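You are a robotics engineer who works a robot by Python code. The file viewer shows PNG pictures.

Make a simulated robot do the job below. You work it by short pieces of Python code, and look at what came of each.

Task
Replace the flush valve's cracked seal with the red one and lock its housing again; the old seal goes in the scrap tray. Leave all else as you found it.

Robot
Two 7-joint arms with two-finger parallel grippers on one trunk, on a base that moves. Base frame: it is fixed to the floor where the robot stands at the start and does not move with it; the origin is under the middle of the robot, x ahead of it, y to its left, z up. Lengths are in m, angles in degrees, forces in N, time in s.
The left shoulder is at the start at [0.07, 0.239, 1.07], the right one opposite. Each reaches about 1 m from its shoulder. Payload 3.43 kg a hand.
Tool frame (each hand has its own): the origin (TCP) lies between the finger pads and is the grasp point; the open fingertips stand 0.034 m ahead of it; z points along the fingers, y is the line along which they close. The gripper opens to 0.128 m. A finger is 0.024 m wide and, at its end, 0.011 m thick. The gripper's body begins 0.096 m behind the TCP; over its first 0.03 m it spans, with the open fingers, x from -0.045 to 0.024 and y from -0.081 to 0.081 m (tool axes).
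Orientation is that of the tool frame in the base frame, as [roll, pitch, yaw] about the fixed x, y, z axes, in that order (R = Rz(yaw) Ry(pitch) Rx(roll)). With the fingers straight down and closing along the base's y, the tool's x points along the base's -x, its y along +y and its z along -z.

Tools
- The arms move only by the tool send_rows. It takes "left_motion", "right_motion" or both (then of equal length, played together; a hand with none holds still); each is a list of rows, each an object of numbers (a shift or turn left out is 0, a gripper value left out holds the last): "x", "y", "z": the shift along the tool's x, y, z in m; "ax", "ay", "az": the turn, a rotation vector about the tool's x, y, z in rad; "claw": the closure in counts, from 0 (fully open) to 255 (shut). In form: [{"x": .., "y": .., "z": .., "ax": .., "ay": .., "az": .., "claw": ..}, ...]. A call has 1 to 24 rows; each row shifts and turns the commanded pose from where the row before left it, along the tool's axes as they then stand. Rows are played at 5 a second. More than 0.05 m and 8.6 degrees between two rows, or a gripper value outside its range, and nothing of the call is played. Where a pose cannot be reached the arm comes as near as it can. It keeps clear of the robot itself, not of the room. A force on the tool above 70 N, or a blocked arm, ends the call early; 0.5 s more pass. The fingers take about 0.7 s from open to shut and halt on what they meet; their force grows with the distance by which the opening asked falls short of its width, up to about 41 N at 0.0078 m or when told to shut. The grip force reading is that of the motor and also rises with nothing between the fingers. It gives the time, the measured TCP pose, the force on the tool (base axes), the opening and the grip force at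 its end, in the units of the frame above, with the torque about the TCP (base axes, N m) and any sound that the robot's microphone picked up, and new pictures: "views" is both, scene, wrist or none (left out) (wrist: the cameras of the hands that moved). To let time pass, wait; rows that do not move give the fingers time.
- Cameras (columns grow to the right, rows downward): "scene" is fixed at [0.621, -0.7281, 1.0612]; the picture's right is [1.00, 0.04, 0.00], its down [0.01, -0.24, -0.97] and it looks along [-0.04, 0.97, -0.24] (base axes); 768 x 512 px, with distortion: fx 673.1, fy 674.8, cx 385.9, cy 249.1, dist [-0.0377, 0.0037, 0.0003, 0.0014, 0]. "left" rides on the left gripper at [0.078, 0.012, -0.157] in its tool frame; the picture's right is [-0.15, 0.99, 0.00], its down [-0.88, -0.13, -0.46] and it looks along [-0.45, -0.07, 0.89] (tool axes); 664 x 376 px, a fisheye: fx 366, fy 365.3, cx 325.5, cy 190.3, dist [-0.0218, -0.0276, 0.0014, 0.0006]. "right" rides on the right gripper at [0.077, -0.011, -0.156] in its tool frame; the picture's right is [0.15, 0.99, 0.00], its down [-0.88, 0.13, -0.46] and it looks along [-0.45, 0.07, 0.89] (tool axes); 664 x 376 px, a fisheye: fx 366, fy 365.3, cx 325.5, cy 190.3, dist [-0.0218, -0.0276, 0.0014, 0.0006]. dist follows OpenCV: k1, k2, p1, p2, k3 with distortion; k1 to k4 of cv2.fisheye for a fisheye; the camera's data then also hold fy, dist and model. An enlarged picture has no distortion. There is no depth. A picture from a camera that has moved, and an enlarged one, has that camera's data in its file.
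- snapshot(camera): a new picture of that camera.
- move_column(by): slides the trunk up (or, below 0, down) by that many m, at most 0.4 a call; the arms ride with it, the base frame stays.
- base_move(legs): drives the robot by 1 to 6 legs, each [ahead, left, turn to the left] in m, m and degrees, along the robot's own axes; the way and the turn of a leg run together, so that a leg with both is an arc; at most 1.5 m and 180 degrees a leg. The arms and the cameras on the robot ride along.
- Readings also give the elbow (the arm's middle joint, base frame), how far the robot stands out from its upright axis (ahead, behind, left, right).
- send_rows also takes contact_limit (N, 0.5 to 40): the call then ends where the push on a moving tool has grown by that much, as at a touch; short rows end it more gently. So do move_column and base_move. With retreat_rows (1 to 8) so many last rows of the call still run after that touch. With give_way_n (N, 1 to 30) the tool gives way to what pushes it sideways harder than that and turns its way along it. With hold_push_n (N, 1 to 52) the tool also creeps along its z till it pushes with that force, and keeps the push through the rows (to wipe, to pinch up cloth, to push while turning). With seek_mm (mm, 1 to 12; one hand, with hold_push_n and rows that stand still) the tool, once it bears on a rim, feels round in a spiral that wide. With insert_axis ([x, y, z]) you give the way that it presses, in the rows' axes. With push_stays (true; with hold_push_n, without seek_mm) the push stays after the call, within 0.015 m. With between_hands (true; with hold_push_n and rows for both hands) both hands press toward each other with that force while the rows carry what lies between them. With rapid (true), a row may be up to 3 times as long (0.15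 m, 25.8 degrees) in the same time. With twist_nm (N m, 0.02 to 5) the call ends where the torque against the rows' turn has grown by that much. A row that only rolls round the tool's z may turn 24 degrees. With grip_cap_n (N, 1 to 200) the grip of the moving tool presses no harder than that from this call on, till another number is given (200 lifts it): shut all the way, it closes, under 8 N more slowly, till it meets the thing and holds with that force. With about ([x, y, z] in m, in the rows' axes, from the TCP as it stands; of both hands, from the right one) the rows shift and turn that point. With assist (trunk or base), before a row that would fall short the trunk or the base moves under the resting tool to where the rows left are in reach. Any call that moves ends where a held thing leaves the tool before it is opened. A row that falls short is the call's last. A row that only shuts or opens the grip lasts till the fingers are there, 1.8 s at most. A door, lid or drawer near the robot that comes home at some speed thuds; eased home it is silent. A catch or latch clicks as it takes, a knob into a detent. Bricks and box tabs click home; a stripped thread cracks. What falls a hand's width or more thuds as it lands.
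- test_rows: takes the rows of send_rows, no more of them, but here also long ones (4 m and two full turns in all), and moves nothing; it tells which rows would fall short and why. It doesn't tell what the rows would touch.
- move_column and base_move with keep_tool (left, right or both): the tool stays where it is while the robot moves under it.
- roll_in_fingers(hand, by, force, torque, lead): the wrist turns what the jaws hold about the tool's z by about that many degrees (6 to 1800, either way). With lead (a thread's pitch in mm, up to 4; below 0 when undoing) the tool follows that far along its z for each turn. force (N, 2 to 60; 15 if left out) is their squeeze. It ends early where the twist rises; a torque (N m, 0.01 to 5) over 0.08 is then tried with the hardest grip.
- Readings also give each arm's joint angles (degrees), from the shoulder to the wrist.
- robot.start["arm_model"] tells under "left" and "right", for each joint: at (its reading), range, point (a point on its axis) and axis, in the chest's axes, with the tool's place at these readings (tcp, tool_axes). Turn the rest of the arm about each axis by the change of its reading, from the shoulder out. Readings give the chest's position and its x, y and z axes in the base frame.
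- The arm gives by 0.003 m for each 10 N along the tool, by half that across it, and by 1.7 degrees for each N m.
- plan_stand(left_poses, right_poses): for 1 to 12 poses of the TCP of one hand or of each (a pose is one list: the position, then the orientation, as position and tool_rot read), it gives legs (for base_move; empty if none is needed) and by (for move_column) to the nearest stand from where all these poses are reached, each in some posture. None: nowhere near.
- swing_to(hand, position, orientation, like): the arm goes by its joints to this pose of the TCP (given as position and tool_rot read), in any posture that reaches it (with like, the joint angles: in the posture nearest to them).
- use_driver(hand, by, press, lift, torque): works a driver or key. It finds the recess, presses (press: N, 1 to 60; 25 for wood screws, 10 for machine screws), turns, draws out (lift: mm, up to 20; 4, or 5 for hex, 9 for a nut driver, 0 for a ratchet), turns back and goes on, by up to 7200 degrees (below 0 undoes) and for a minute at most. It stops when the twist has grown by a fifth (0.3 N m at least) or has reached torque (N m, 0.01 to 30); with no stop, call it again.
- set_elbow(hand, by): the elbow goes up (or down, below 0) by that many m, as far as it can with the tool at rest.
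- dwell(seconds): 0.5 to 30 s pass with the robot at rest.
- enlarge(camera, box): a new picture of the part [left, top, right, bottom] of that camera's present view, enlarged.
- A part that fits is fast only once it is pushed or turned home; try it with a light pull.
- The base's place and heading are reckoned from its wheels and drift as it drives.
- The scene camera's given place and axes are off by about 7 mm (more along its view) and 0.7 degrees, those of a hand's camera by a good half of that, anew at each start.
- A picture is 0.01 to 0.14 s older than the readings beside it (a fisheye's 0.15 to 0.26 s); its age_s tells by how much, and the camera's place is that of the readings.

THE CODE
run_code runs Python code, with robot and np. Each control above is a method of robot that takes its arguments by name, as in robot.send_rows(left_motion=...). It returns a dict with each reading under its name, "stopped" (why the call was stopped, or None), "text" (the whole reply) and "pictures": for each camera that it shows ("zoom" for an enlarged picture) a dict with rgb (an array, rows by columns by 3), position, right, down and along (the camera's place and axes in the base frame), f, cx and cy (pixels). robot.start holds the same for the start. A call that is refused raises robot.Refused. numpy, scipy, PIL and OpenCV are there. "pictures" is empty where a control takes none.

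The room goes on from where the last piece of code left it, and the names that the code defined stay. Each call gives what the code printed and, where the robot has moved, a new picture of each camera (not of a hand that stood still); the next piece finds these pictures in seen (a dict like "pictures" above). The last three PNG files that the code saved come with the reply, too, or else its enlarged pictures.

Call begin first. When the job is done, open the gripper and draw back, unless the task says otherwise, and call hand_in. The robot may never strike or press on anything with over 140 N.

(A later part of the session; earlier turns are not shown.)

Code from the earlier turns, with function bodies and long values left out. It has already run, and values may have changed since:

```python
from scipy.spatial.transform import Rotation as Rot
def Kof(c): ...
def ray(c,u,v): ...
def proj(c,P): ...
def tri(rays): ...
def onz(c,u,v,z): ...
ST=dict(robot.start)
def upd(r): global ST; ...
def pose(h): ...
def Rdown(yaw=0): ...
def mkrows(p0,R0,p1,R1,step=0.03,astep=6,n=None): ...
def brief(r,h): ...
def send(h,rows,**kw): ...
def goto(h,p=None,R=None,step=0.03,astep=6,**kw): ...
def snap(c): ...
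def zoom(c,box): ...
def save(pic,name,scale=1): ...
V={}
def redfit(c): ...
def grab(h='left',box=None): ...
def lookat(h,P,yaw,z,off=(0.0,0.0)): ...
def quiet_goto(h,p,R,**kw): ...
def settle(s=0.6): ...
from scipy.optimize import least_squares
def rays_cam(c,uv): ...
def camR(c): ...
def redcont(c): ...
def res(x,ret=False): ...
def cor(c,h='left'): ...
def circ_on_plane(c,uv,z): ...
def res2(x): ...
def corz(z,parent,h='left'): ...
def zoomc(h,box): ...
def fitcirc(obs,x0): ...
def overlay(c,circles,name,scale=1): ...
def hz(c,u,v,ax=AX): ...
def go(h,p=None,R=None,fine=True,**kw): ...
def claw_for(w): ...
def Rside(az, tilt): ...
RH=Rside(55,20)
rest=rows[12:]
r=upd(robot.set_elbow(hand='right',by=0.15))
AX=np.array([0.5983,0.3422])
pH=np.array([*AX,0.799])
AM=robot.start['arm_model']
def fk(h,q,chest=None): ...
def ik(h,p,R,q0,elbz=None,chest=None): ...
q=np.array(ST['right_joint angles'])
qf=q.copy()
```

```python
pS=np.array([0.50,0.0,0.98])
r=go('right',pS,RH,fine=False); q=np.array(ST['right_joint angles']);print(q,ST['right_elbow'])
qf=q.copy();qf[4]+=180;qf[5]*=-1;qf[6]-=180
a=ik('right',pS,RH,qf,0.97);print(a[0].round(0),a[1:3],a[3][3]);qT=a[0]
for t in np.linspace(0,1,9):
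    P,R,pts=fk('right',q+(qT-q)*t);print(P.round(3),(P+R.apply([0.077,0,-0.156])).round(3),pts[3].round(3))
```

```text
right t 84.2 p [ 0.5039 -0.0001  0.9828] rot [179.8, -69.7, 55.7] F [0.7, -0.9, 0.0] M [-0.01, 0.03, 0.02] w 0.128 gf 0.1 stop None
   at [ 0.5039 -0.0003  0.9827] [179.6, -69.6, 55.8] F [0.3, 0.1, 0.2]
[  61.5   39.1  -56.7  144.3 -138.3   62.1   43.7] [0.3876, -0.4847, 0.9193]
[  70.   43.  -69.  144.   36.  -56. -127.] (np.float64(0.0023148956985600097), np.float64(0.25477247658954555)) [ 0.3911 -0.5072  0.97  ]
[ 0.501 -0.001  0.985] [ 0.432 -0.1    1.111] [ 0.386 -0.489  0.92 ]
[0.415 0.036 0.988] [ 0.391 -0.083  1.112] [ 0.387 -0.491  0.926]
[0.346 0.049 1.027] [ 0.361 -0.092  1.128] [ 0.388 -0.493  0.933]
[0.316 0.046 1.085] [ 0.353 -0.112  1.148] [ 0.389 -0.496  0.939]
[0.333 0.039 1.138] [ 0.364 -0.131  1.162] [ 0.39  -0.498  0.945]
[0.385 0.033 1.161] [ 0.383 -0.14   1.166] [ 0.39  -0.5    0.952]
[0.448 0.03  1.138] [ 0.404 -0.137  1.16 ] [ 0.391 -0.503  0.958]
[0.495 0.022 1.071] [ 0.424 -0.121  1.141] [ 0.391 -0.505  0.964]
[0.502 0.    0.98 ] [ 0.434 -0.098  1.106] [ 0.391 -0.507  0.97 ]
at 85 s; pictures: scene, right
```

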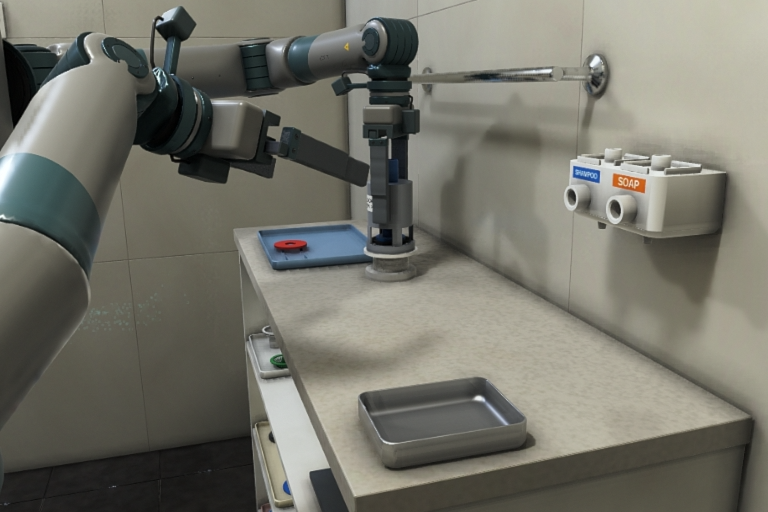

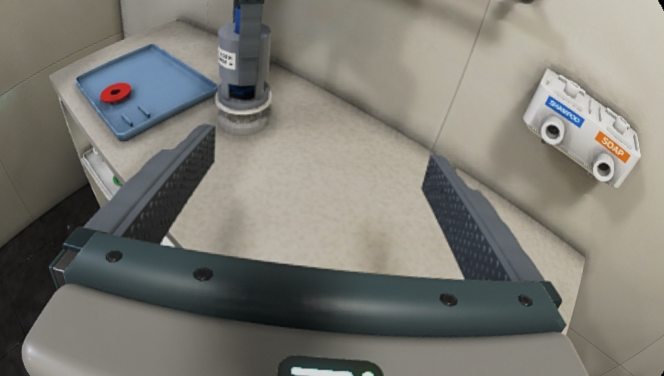

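```python
pS2=np.array([0.51,0.04,0.97])
a=ik('right',pS2,RH,qf,0.98);print(a[0].round(0),a[1:3],a[3][3]);qT=a[0]
r=upd(robot.swing_to(hand='right',position=pS2.tolist(),orientation=RH.as_euler('xyz',degrees=True).tolist(),like=qT.tolist()))
brief(r,'right');print(r['right_joint angles'],r['right_elbow'],r['left_position'],r['left_force'])
```

```text
[  74.   37.  -76.  141.   30.  -57. -121.] (np.float64(4.3438543095033966e-08), np.float64(9.693326163831954e-06)) [ 0.4214 -0.4702  0.98  ]
right t 89.8 p [0.5098 0.0398 0.9701] rot [-179.8, -69.8, 54.7] F [-0.1, 0.8, 0.2] M [0.01, 0.01, -0.03] w 0.128 gf 0.1 stop None
[77.3, 37.3, -79.6, 141.7, 28.0, -55.9, -117.4] [0.4236, -0.4714, 0.9988] [0.5982, 0.3422, 0.8898] [0.0, 1.2, 0.4]
at 90 s; pictures: scene, right
```

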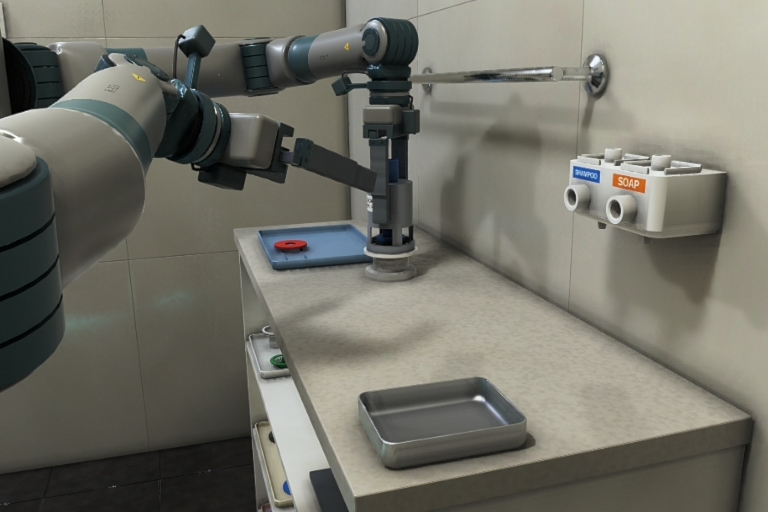

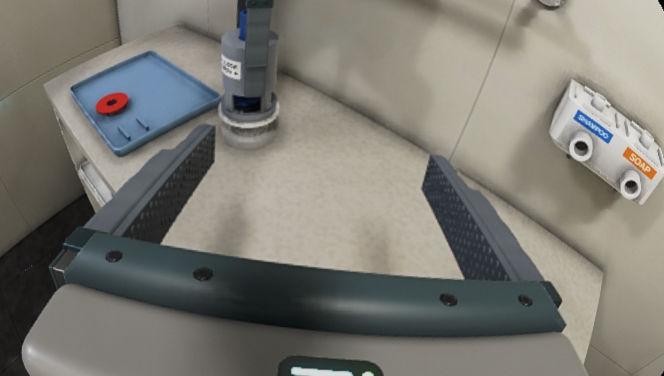

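```python
r=go('right',pH-RH.apply([0,0,0.16])+[0,0,0.02],RH,fine=False); print(ST['right_joint angles'],ST['right_elbow'])
r=send('right',[dict(claw=claw_for(0.110))]*2)
r=go('right',pH-RH.apply([0,0,0.095]),RH,fine=False,contact_limit=8); print(ST['right_joint angles'],ST['right_elbow'],ST['left_position'],pH-RH.apply([0,0,0.095]))
V['r2']=snap('right'); V['r2z']=zoom('right',[220,20,440,240])
```

```text
right t 91.9 p [0.5124 0.2202 0.8711] rot [-179.8, -70.2, 54.8] F [-0.3, -1.0, 0.1] M [-0.01, 0.02, 0.0] w 0.128 gf 0.0 stop None
   at [0.5123 0.2207 0.8712] [-179.8, -70.1, 54.8] F [-0.9, -0.4, -1.0]
[65.7, 10.6, -86.2, 122.6, 9.3, -61.8, -116.1] [0.4623, -0.2877, 0.8957]
right t 93.1 p [0.5123 0.2205 0.8711] rot [-179.7, -70.0, 54.8] F [0.0, -0.7, -0.7] M [-0.01, 0.0, 0.01] w 0.1102 gf 0.1 stop None
right t 96.5 p [0.548  0.2668 0.8353] rot [-179.8, -70.0, 54.8] F [0.5, 0.6, 0.3] M [0.02, 0.0, 0.03] w 0.1102 gf 0.0 stop None
   at [0.548  0.2669 0.8352] [-179.7, -70.0, 54.8] F [0.7, 0.1, -0.6]
[64.1, 5.9, -87.8, 110.0, 7.1, -53.9, -116.5] [0.4573, -0.2501, 0.8842] [0.5979, 0.3416, 0.8911] [0.5471 0.2691 0.8315]
at 97 s; pictures: scene, right, 153_zoom.png
```

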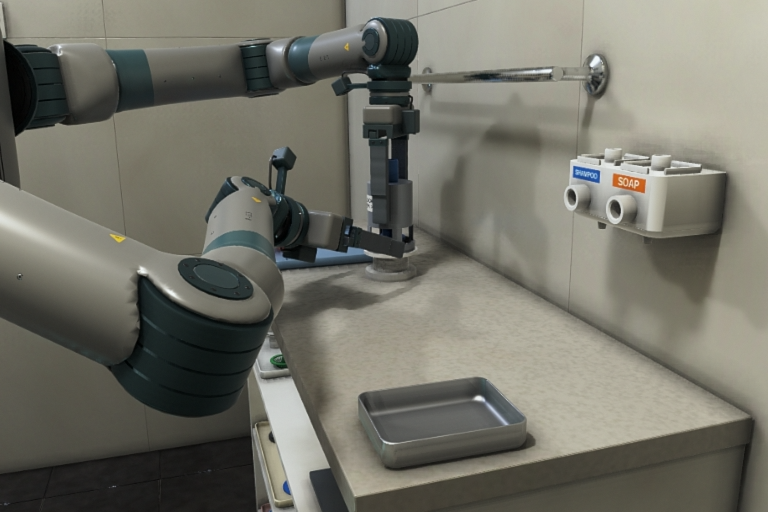

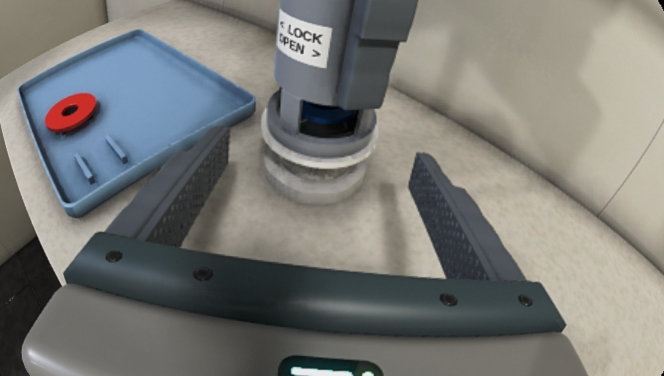

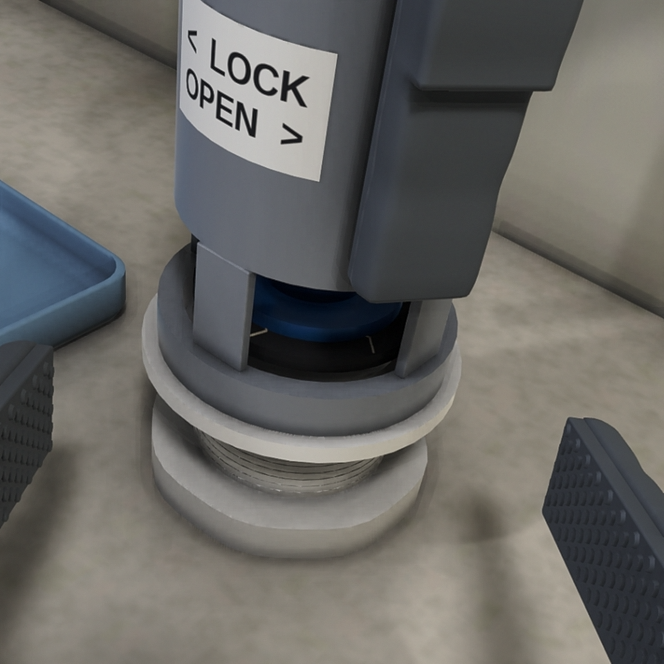

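```python
Z=V['r2z']
overlay(Z,[(*AX,0.8005,0.0435),(*AX,0.7555,0.041),(*AX,0.813,0.0395)],'o.png')
fl=[(143,335),(150,370),(200,415),(300,437),(400,425),(450,385),(461,352)]
for z in (0.797,0.8005,0.804): print(z,circ_on_plane(Z,fl,z))
p,R=pose('right')
for sy in(-1,1):
  for sx in (1,-1): print(proj(Z,p+R.apply([sx*0.012,sy*0.056,0.034])))
```

```text
0.797 (array([0.6036, 0.3563]), np.float64(0.0451259674393922), np.float64(0.0010805735537923477))
0.8005 (array([0.6007, 0.3524]), np.float64(0.04416525645375118), np.float64(0.0010575686423673464))
0.804 (array([0.5979, 0.3485]), np.float64(0.043204545468125514), np.float64(0.0010345637309422814))
[[ 52.9112 346.2848]]
[[ 50.2249 455.2152]]
[[594.585  422.5397]]
[[564.6365 523.8576]]
at 97 s; pictures: o.png
```

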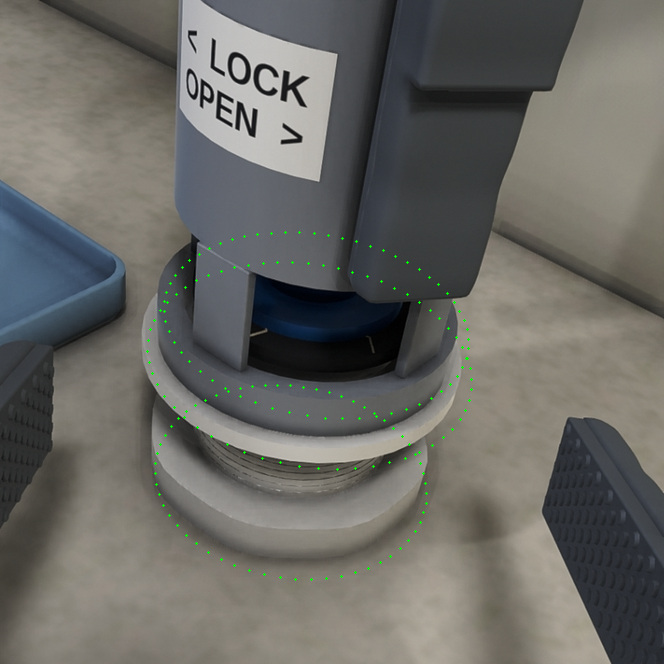

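```python
CMD={}
def sync(h): CMD[h]=pose(h)
def mv(h,p=None,R=None,dp=None,test=True,step=0.03,astep=7,n=None,quiet=False,wait=0.5,**kw):
    p0,R0=CMD[h]
    p=(p0 if p is None else np.array(p,float))+(0 if dp is None else np.array(dp,float)); R=R0 if R is None else R
    if test:
        t=robot.test_rows(**{h+'_motion':mkrows(p0,R0,p,R,n=8)})['text']
        if 'every row is in reach' not in t: raise Exception(t)
    rows=mkrows(p0,R0,p,R,step,astep,n)
    for i in range(0,len(rows),24):
        r=upd(robot.send_rows(**{h+'_motion':rows[i:i+24]},**kw))
        if r['stopped']: break
    for l in r['text'].split('\n'):
        if any(w in l.lower() for w in('sound','short','click','heard','thud')): print('   >',l)
    if wait: settle(wait)
    if r['stopped']: sync(h); print('   STOPPED:',r['stopped'])
    else: CMD[h]=(p,R)
    if not quiet: print(h,'at',pose(h)[0],'err mm',((pose(h)[0]-p)*1000).round(1),'rot err',np.degrees((pose(h)[1]*R.inv()).as_rotvec()).round(1),'F',ST[h+'_force'],'M',ST[h+'_moment'],'w',ST[h+'_grip_width'])
    return r
sync('left');sync('right')
r=mv('right',pH-RH.apply([0,0,0.010])+[0,0,0.0],RH,contact_limit=6)
print(ST['right_joint angles'],ST['right_elbow'])
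V['r3z']=zoom('right',[190,40,460,290]); z=zoom('scene',[330,190,450,290]); z=zoomc('left',[200,20,440,200])
```

```text
right at [0.591  0.3339 0.8004] err mm [-1.9 -0.6 -2. ] rot err [-0.  -0.4  0.1] F [0.0, 0.2, -0.1] M [0.01, -0.04, 0.0] w 0.1102
[62.8, -2.5, -88.3, 92.0, 5.8, -44.2, -117.7] [0.4495, -0.1898, 0.8787]
at 102 s; pictures: scene, right, 158_zoom.png, 159_zoom.png, 161_zoom.png
```

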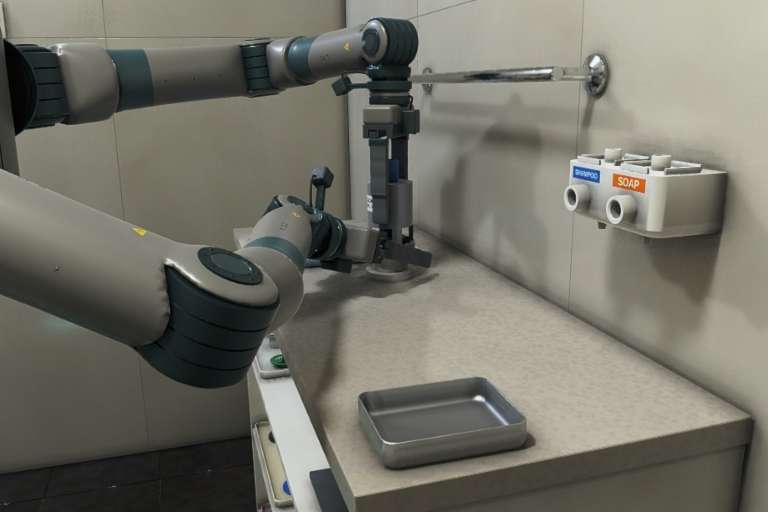

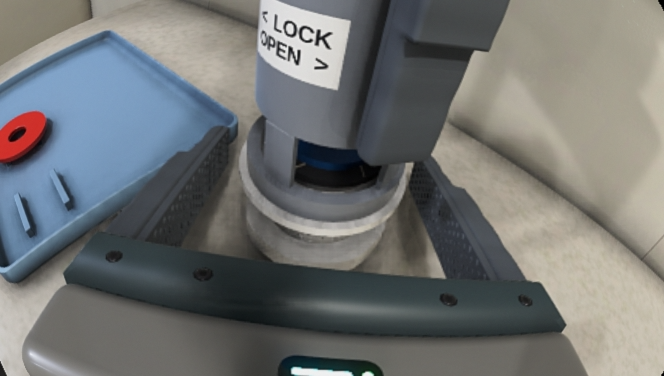

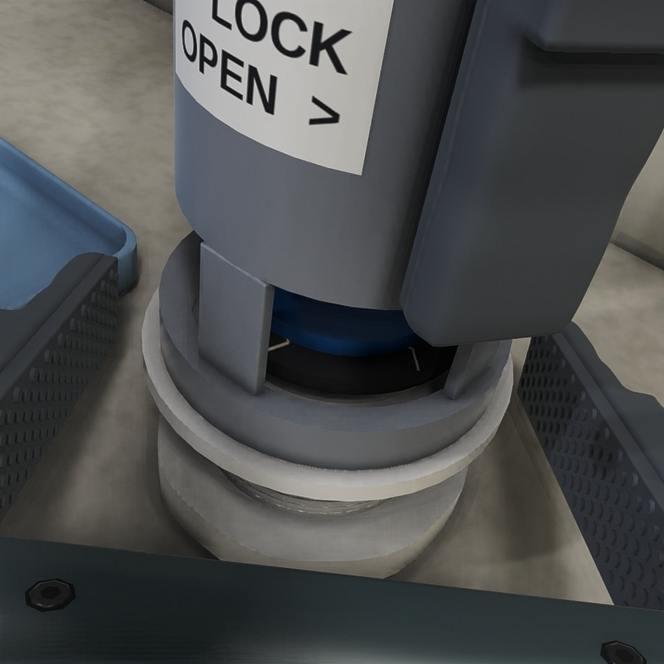

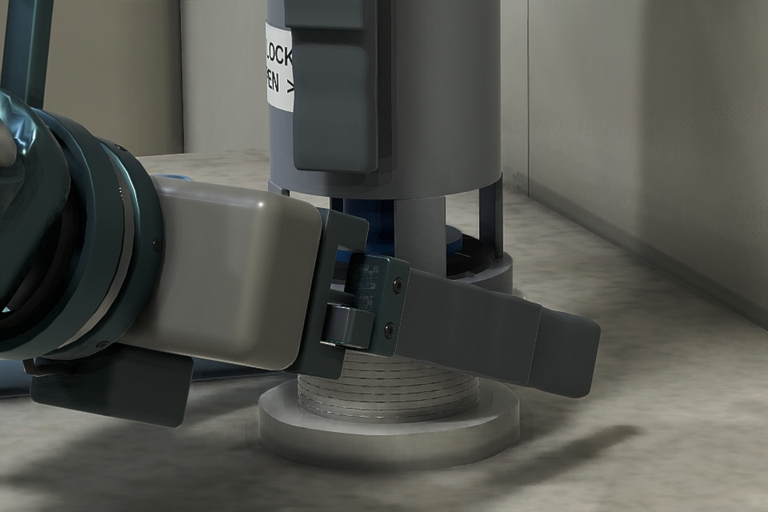

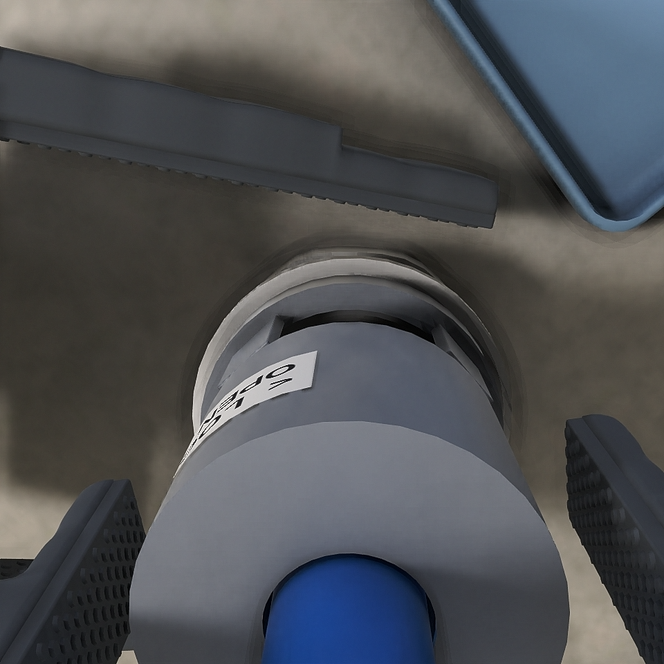

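```python
r=mv('right',dp=RH.apply([0,0.002,0]))
r=send('right',[dict(claw=claw_for(0.095))]*2)
r=send('right',[dict(claw=255)],grip_cap_n=10)
settle(0.6)
r=send('right',[dict(claw=255)]*3,grip_cap_n=200)
settle(0.8);print(ST['right_force'],ST['right_moment'])
V['r4z']=zoom('right',[190,40,460,290]); z=zoom('scene',[330,190,450,290]); V['g2z']=zoomc('left',[220,60,440,320])
```

```text
right at [0.5941 0.3322 0.8018] err mm [-0.4 -1.2 -0.6] rot err [-0.  -0.4  0.1] F [0.6, 0.4, 0.2] M [-0.03, 0.0, -0.04] w 0.1102
right t 104.1 p [0.5941 0.3328 0.8019] rot [179.2, -70.2, 55.9] F [-0.1, -0.1, 0.4] M [-0.04, -0.01, -0.01] w 0.0948 gf 0.1 stop None
right t 105.3 p [0.5929 0.3326 0.8023] rot [179.2, -70.0, 55.6] F [0.9, 0.6, 1.8] M [-0.01, -0.01, -0.03] w 0.0868 gf 11.5 stop None
right t 106.6 p [0.5929 0.3326 0.8023] rot [179.2, -70.0, 55.7] F [-0.4, 0.4, 1.4] M [0.01, -0.02, -0.01] w 0.0862 gf 39.9 stop None
[0.5, 0.7, 1.5] [0.04, 0.02, 0.04]
at 107 s; pictures: scene, right, 171_zoom.png, 172_zoom.png, 174_zoom.png
```

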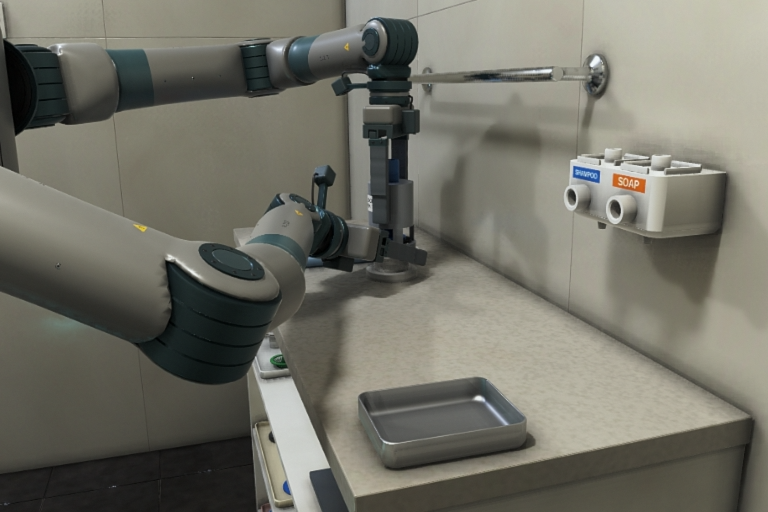

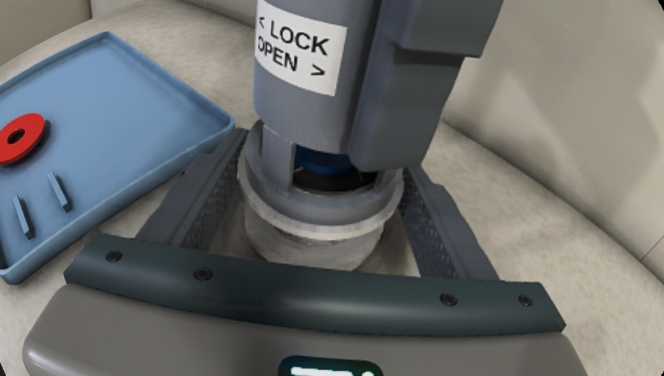

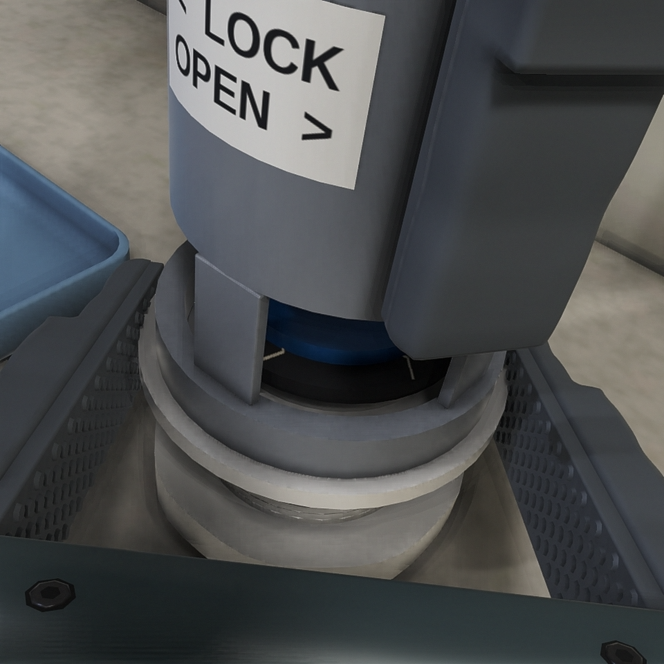

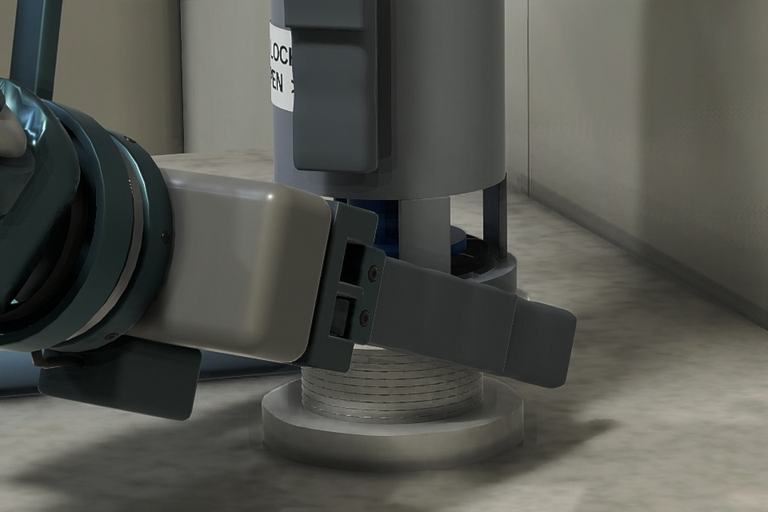

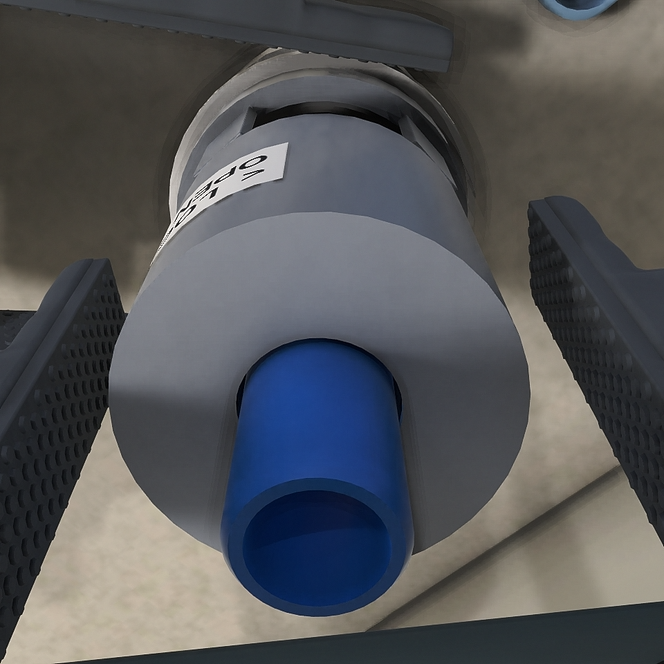

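```python
sync('left');sync('right')
Rl=CMD['left'][1]
r=mv('left',dp=Rl.apply([-0.0017,-0.0005,0])+[0,0,0.0005])
r=send('left',[dict(claw=claw_for(0.082))]*2)
r=send('left',[dict(claw=255)],grip_cap_n=12); settle()
r=send('left',[dict(claw=255)]*2,grip_cap_n=38); settle()
def both(): print('  L',pose('left')[0],ST['left_tool_rot'],ST['left_force'],ST['left_moment'],' R',pose('right')[0],ST['right_force'],ST['right_moment'])
both()
P_LOCK=pose('left')
V['g3z']=zoomc('left',[220,60,440,320]);V['r5z']=zoom('right',[190,40,460,290])
for i in range(3):
    r=send('left',[dict(az=-np.radians(1.0))]*4,twist_nm=0.8); both()
    if r['stopped']:break
V['r6z']=zoom('right',[190,40,460,290])
```

```text
left at [0.6008 0.3409 0.891 ] err mm [ 1.4  0.1 -0.6] rot err [0. 0. 0.] F [0.1, 0.4, 0.5] M [0.02, 0.03, -0.04] w 0.0941
left t 109.3 p [0.6007 0.3419 0.8922] rot [-179.6, -0.2, 164.7] F [1.1, -0.2, 0.0] M [0.0, -0.02, 0.0] w 0.0813 gf 0.0 stop None
left t 110.5 p [0.6    0.34   0.8913] rot [-179.6, -0.1, 164.7] F [0.0, -0.6, 0.3] M [0.05, -0.13, 0.0] w 0.0717 gf 8.7 stop None
left t 111.6 p [0.5999 0.3398 0.8912] rot [-179.7, -0.1, 164.7] F [0.3, -0.7, 1.6] M [0.03, -0.08, -0.04] w 0.0712 gf 39.6 stop None
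  L [0.5999 0.3397 0.8912] [-179.7, -0.1, 164.7] [-0.7, -0.3, 0.1] [0.09, -0.05, 0.03]  R [0.5929 0.3326 0.8023] [0.7, 1.5, 1.8] [0.04, -0.08, 0.01]
left t 113.6 p [0.5995 0.3419 0.8919] rot [-179.7, -0.2, 167.6] F [1.5, -1.9, 1.0] M [-0.01, 0.02, -0.5] w 0.0712 gf 40.1 stop None
  L [0.5995 0.3419 0.8919] [-179.7, -0.2, 167.6] [1.5, -1.9, 1.0] [-0.01, 0.02, -0.5]  R [0.5925 0.3329 0.8028] [0.2, 2.8, 0.7] [-0.01, -0.05, 0.54]
left t 114.8 p [0.5996 0.3423 0.892 ] rot [-179.6, -0.2, 171.9] F [-0.1, -3.0, 0.4] M [0.0, -0.02, -0.53] w 0.0712 gf 40.1 stop None
  L [0.5996 0.3423 0.892 ] [-179.6, -0.2, 171.9] [-0.1, -3.0, 0.4] [0.0, -0.02, -0.53]  R [0.5926 0.333  0.8029] [-0.6, 3.0, 1.4] [-0.1, -0.04, 0.53]
left t 116.1 p [0.5996 0.3406 0.8916] rot [-179.7, -0.2, 176.3] F [-1.9, -1.8, 0.1] M [0.04, -0.01, -0.4] w 0.0712 gf 40.5 stop None
  L [0.5996 0.3406 0.8916] [-179.7, -0.2, 176.3] [-1.9, -1.8, 0.1] [0.04, -0.01, -0.4]  R [0.593  0.3326 0.8029] [1.0, 2.4, 2.1] [0.02, 0.02, 0.46]
at 116 s; pictures: scene, left, 185_zoom.png, 186_zoom.png, 190_zoom.png
```

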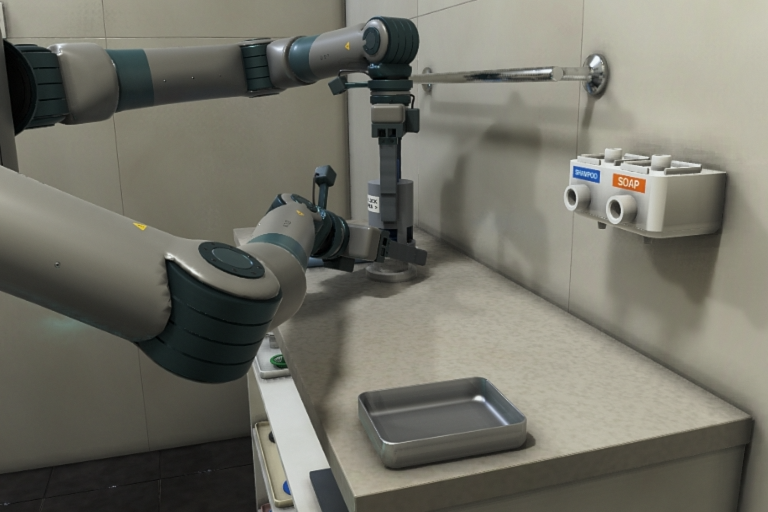

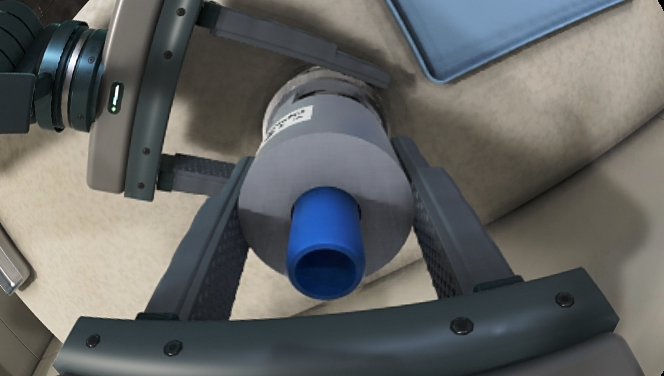

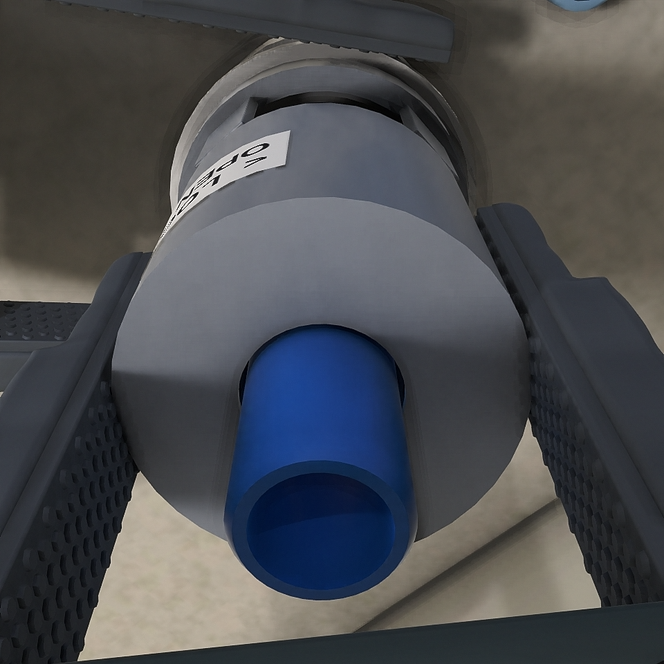

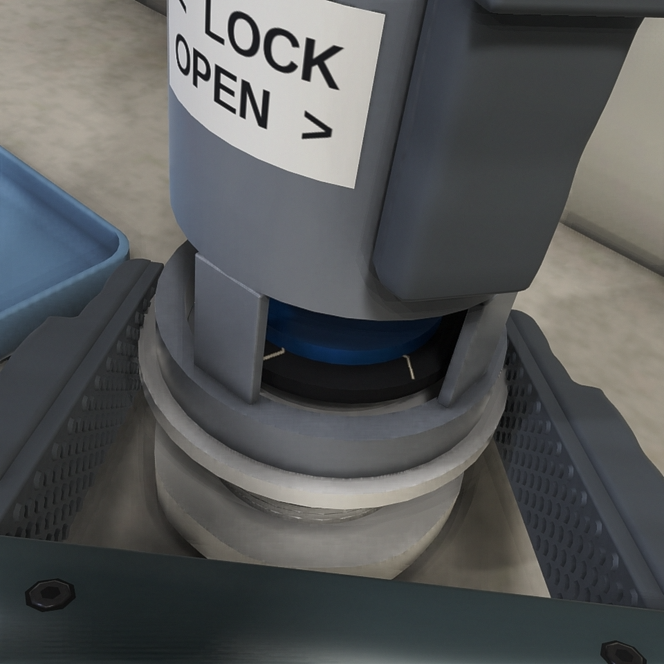

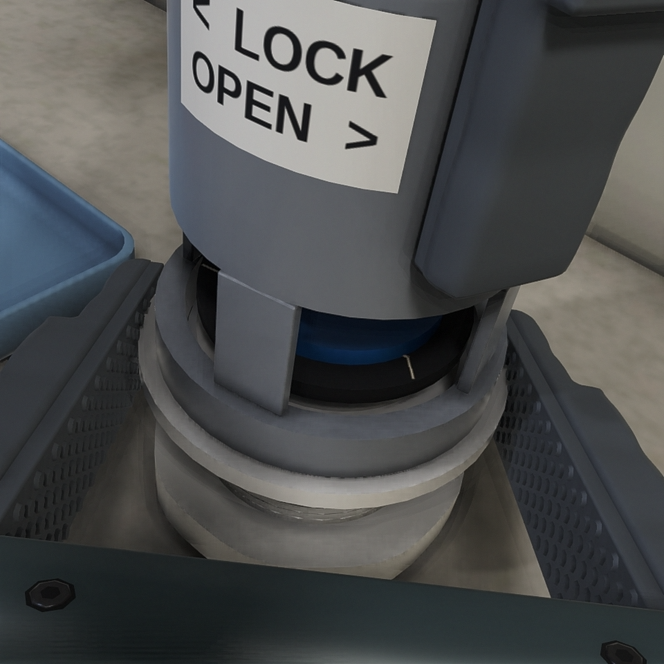

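```python
for i in range(10):
    r=upd(robot.send_rows(left_motion=[dict(az=-np.radians(1.0))]*4,twist_nm=0.5)); both()
    for l in r['text'].split('\n'):
        if any(w in l.lower() for w in('sound','click','heard')): print('   >',l)
    if r['stopped'] or abs(r['left_moment'][2])>0.75: print(r['stopped']);break
V['r7z']=zoom('right',[190,40,460,290]);z=zoom('scene',[330,190,450,290])
```

```text
L [0.5995 0.3404 0.8916] [-179.9, -0.1, -180.0] [0.4, -0.4, 2.5] [-0.03, -0.02, -0.33]  R [0.593  0.3325 0.8028] [-1.1, 2.4, 1.0] [0.06, 0.01, 0.41]
  L [0.5994 0.3406 0.8916] [-179.8, 0.0, -176.0] [0.0, -2.1, 2.3] [0.05, 0.01, -0.25]  R [0.5929 0.3325 0.8028] [0.2, 1.9, 1.6] [-0.01, -0.07, 0.28]
  L [0.5994 0.3409 0.8918] [-179.6, -0.2, -171.5] [0.4, -2.6, 1.4] [0.02, -0.05, -0.11]  R [0.5928 0.3327 0.8029] [0.2, 2.6, 1.1] [-0.05, -0.02, 0.24]
  L [0.5993 0.3407 0.8918] [-179.8, 0.0, -167.5] [-0.6, -2.0, 5.8] [0.06, 0.02, -0.12]  R [0.5927 0.3326 0.8028] [-0.5, 1.9, 1.4] [-0.01, -0.04, 0.2]
  L [0.5993 0.3407 0.8918] [-179.8, -0.1, -163.2] [-2.1, -0.7, 4.8] [0.16, 0.06, -0.07]  R [0.5927 0.3326 0.8028] [-0.4, 1.3, -0.1] [-0.09, 0.13, 0.16]
  L [0.5994 0.3409 0.8919] [-179.7, -0.3, -159.5] [-0.1, -1.1, 2.6] [0.04, 0.04, 0.0]  R [0.5929 0.3326 0.8028] [-1.6, 1.8, 1.2] [-0.02, -0.05, 0.11]
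  L [0.5995 0.3409 0.892 ] [-179.8, -0.2, -155.3] [0.5, -2.0, 2.5] [0.02, -0.01, -0.08]  R [0.593  0.3326 0.8028] [0.2, 2.6, 1.2] [0.03, 0.04, 0.09]
  L [0.5994 0.3409 0.892 ] [-179.7, -0.3, -151.3] [-1.1, -1.7, 2.3] [0.11, -0.01, -0.09]  R [0.593  0.3326 0.8028] [0.5, 0.4, 0.7] [0.03, -0.04, 0.08]
  L [0.5994 0.3409 0.8921] [-179.9, -0.1, -147.5] [-1.2, 0.6, 5.1] [0.01, 0.04, -0.08]  R [0.593  0.3326 0.8028] [1.3, 2.1, 1.3] [0.05, -0.1, 0.03]
  L [0.5996 0.3412 0.8949] [-179.9, 0.0, -143.3] [-0.8, 0.4, 5.3] [0.08, 0.04, -0.1]  R [0.5929 0.3325 0.8028] [0.7, 0.7, 0.6] [0.04, -0.02, 0.08]
at 128 s; pictures: scene, left, 202_zoom.png, 203_zoom.png
```

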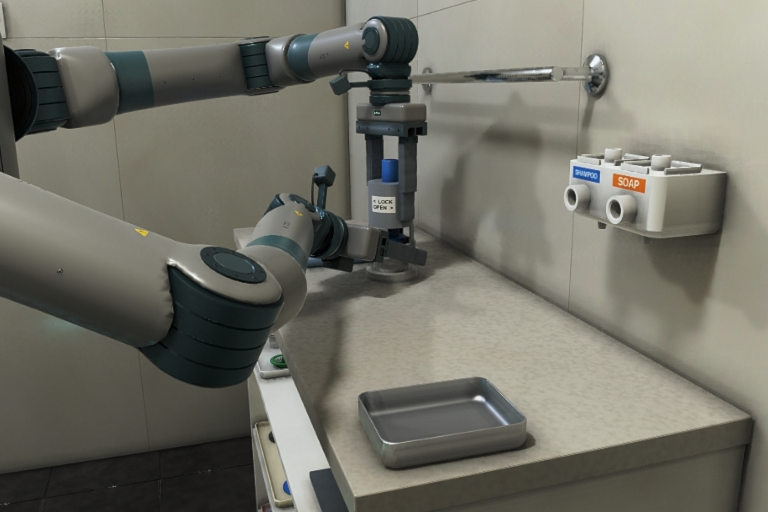

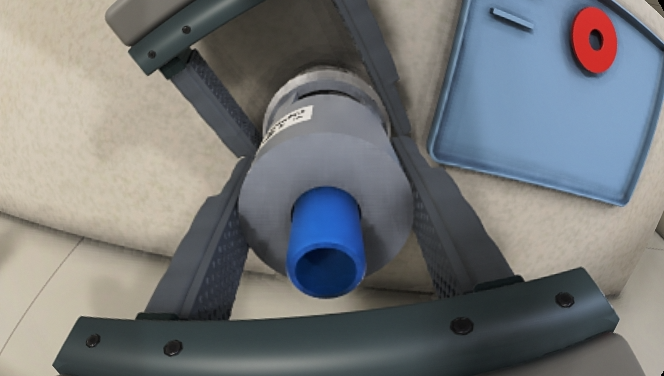

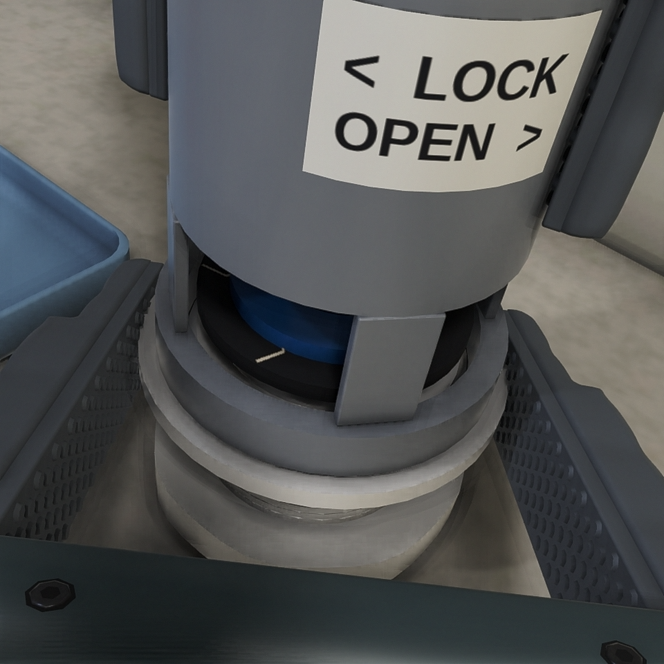

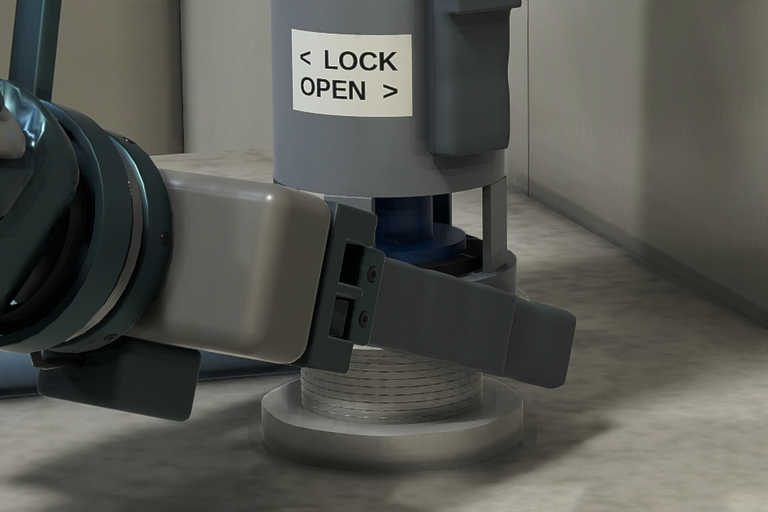

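```python
settle();both();print(ST['chest position'],ST['left_elbow'])
P_OPEN=pose('left');sync('left')
r=mv('left',dp=[0,0,0.006],n=6,contact_limit=8);both()
V['r8z']=zoom('right',[190,40,460,290])
```

```text
L [0.5996 0.3412 0.8949] [-179.9, 0.0, -143.2] [-1.4, -0.1, 5.6] [0.02, -0.02, -0.05]  R [0.5929 0.3325 0.8028] [0.9, 0.1, 0.1] [-0.02, 0.0, 0.07]
[0.0034, 0.0011, 1.0625] [0.3449, 0.5664, 1.104]
left at [0.5983 0.3417 0.8938] err mm [-1.3  0.5 -7.1] rot err [-0.2 -0.   0. ] F [0.9, -0.3, -7.2] M [0.04, -0.08, -0.02] w 0.0712
  L [0.5983 0.3417 0.8938] [-179.7, -0.1, -143.2] [0.9, -0.3, -7.2] [0.04, -0.08, -0.02]  R [0.5934 0.3325 0.8029] [-1.1, -0.3, 4.8] [0.0, 0.0, 0.01]
at 131 s; pictures: scene, 209_zoom.png
```

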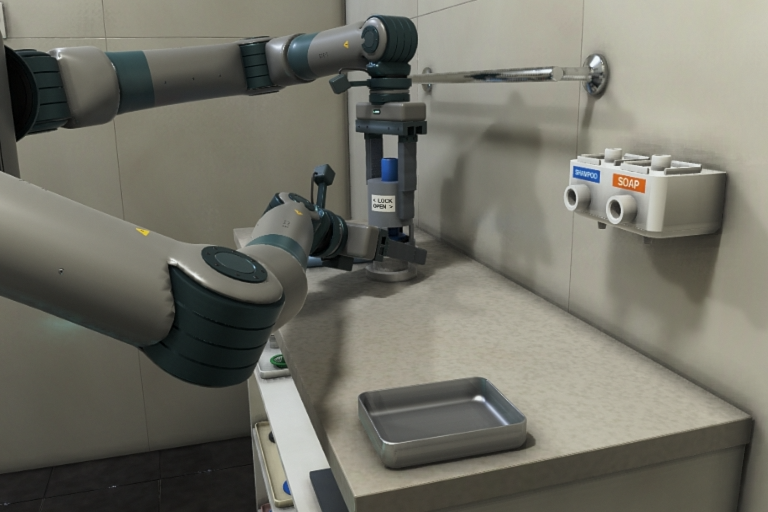

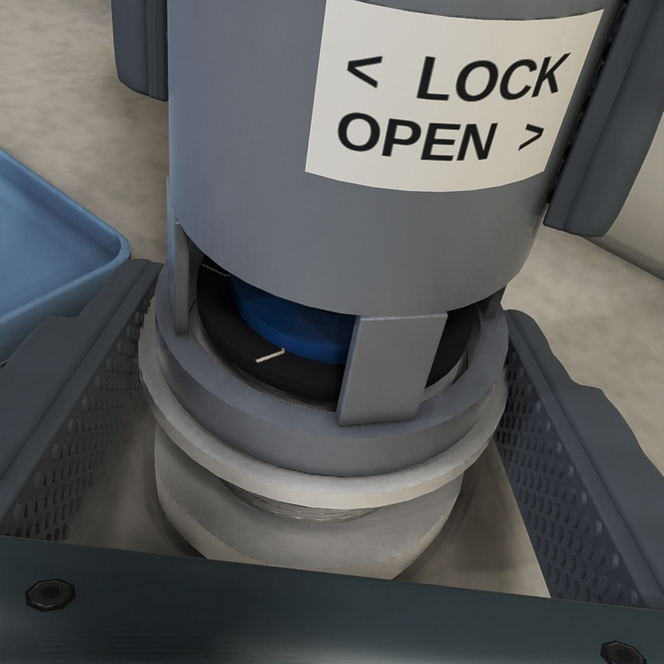

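```python
r=mv('left',dp=[0,0,-0.002],n=2);both()
def turnL(deg,n,tw):
    r=upd(robot.send_rows(left_motion=[dict(az=-np.radians(deg/n))]*n,twist_nm=tw)); both()
    for l in r['text'].split('\n'):
        if any(w in l.lower() for w in('sound','click','heard')): print('   >',l)
    if r['stopped']: print(r['stopped']); sync('left')
    else: CMD['left']=(CMD['left'][0],CMD['left'][1]*Rot.from_rotvec([0,0,-np.radians(deg)]))
    return r
for i in range(8):
    r=turnL(3,3,0.3)
    if r['stopped'] or abs(r['left_moment'][2])>0.3: break
V['r9z']=zoom('right',[190,40,460,290])
```

```text
left at [0.5998 0.3407 0.8936] err mm [ 0.2 -0.5 -5.3] rot err [-0.2 -0.   0. ] F [0.1, -0.5, -5.0] M [0.01, -0.05, -0.03] w 0.0712
  L [0.5998 0.3407 0.8936] [-179.7, -0.1, -143.2] [0.1, -0.5, -5.0] [0.01, -0.05, -0.03]  R [0.5929 0.3327 0.8034] [0.4, -0.8, 2.2] [-0.03, -0.02, 0.02]
  L [0.5994 0.341  0.8932] [-179.7, -0.2, -140.5] [1.2, -0.2, -6.1] [0.01, -0.1, -0.08]  R [0.5926 0.3328 0.803 ] [-2.7, 0.3, 2.5] [-0.01, -0.05, 0.11]
  L [0.5995 0.3407 0.8932] [-179.8, -0.1, -137.6] [1.9, -0.3, -5.5] [0.08, -0.11, -0.04]  R [0.5921 0.3326 0.802 ] [-1.4, 0.1, 2.5] [-0.03, -0.05, 0.08]
  L [0.6001 0.341  0.8934] [-179.7, -0.3, -134.7] [1.2, -0.6, -6.5] [-0.03, -0.06, -0.07]  R [0.5925 0.3328 0.8022] [-0.3, 0.6, 3.1] [-0.03, 0.02, 0.05]
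  L [0.6001 0.3423 0.8943] [-179.8, -0.3, -131.6] [-0.5, -0.3, -5.0] [0.03, -0.03, -0.03]  R [0.5937 0.3329 0.802 ] [0.0, 0.5, 2.6] [-0.01, -0.01, 0.04]
  L [0.6001 0.3421 0.8946] [-180.0, -0.4, -128.4] [0.6, 0.0, -6.4] [0.03, -0.22, -0.1]  R [0.5935 0.3328 0.8022] [-0.8, -0.1, 3.9] [0.01, 0.08, 0.05]
  L [0.6    0.3421 0.8945] [-179.9, -0.3, -125.7] [0.4, -0.8, -6.1] [0.06, -0.08, -0.05]  R [0.5937 0.3327 0.8021] [-0.9, -0.5, 3.6] [-0.04, 0.03, 0.02]
  L [0.6003 0.3424 0.8945] [-179.8, -0.3, -122.6] [-0.6, -1.0, -4.7] [-0.01, -0.02, -0.06]  R [0.5939 0.3329 0.802 ] [0.1, 1.2, 1.5] [-0.05, -0.04, 0.05]
  L [0.6    0.3413 0.8926] [-180.0, -0.4, -119.5] [-1.3, -1.4, -4.0] [0.0, 0.02, -0.08]  R [0.5941 0.3325 0.8027] [1.1, 0.8, 2.0] [-0.06, 0.04, 0.05]
at 140 s; pictures: scene, left, 222_zoom.png
```

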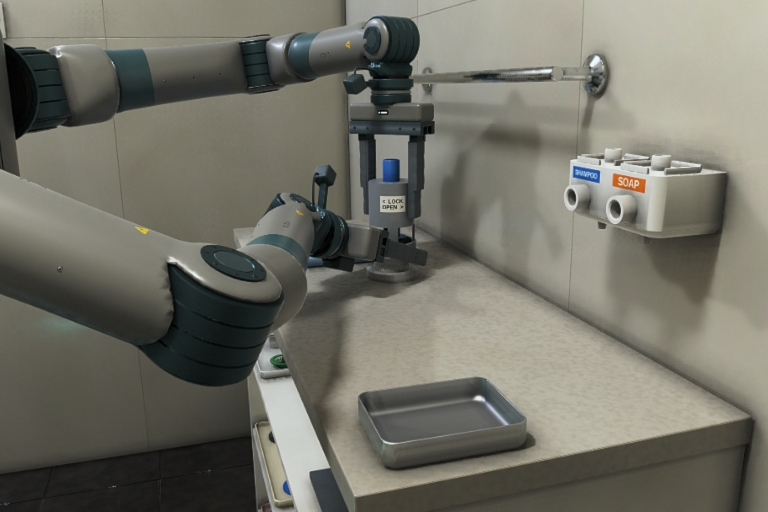

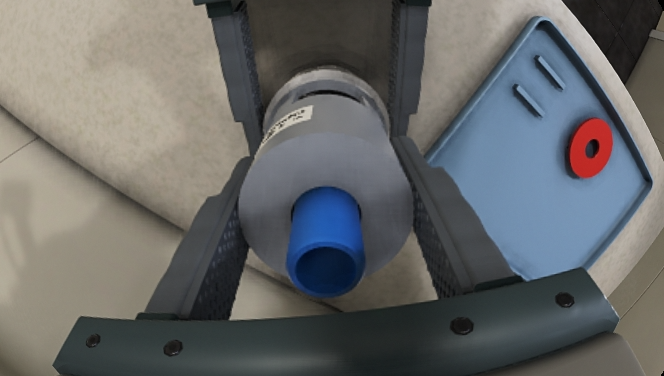

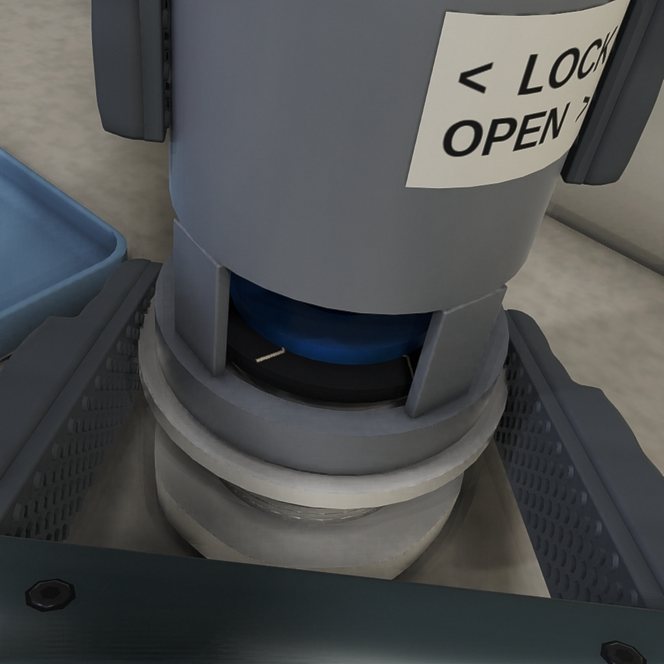

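```python
for i in range(8):
    r=turnL(3,3,0.3)
    if r['stopped'] or abs(r['left_moment'][2])>0.3 or r['left_position'][2]>0.8975: break
V['r10z']=zoom('right',[190,40,460,290]);z=zoom('scene',[330,190,450,290])
```

```text
L [0.5998 0.3412 0.8926] [180.0, -0.3, -116.3] [-1.7, -0.1, -4.9] [0.03, -0.02, -0.07]  R [0.5939 0.3325 0.8026] [1.1, -1.0, 1.7] [0.04, 0.08, 0.06]
  L [0.5999 0.3401 0.8938] [-180.0, -0.4, -113.6] [0.3, -0.1, -5.5] [0.03, -0.05, -0.09]  R [0.5939 0.3324 0.8036] [-0.7, 0.5, 2.6] [-0.01, 0.0, 0.06]
  L [0.6002 0.3401 0.8938] [-180.0, -0.4, -110.4] [-0.9, 0.1, -4.8] [0.03, -0.01, -0.04]  R [0.5942 0.3324 0.8036] [1.4, -0.1, 2.4] [0.02, 0.08, 0.04]
  L [0.6002 0.3401 0.8939] [180.0, -0.4, -107.5] [-0.4, 0.5, -4.9] [0.03, -0.05, -0.06]  R [0.5942 0.3324 0.8036] [0.5, -0.7, 4.0] [0.05, 0.09, 0.04]
  L [0.6012 0.3412 0.8957] [-180.0, -0.4, -104.2] [0.0, 0.5, -0.8] [-0.01, 0.01, -0.01]  R [0.5939 0.3322 0.8034] [0.0, -0.2, 0.8] [0.07, 0.05, 0.04]
  L [0.6001 0.3422 0.895 ] [179.8, -0.6, -101.3] [-0.1, -0.7, -0.5] [0.01, -0.02, 0.03]  R [0.5937 0.3326 0.8034] [1.3, -0.6, 2.0] [0.05, -0.08, -0.02]
  L [0.5989 0.3437 0.8948] [180.0, -0.3, -98.3] [-0.5, -0.1, -0.5] [-0.02, -0.02, 0.02]  R [0.5935 0.3328 0.8034] [-0.7, -0.5, 1.1] [0.09, 0.03, 0.0]
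  L [0.5991 0.3433 0.8947] [179.8, -0.3, -95.4] [-0.6, -0.7, -0.4] [-0.01, 0.02, 0.0]  R [0.5935 0.3327 0.8034] [-0.3, 1.4, 1.8] [-0.07, 0.0, -0.01]
at 149 s; pictures: scene, left, 232_zoom.png, 233_zoom.png
```

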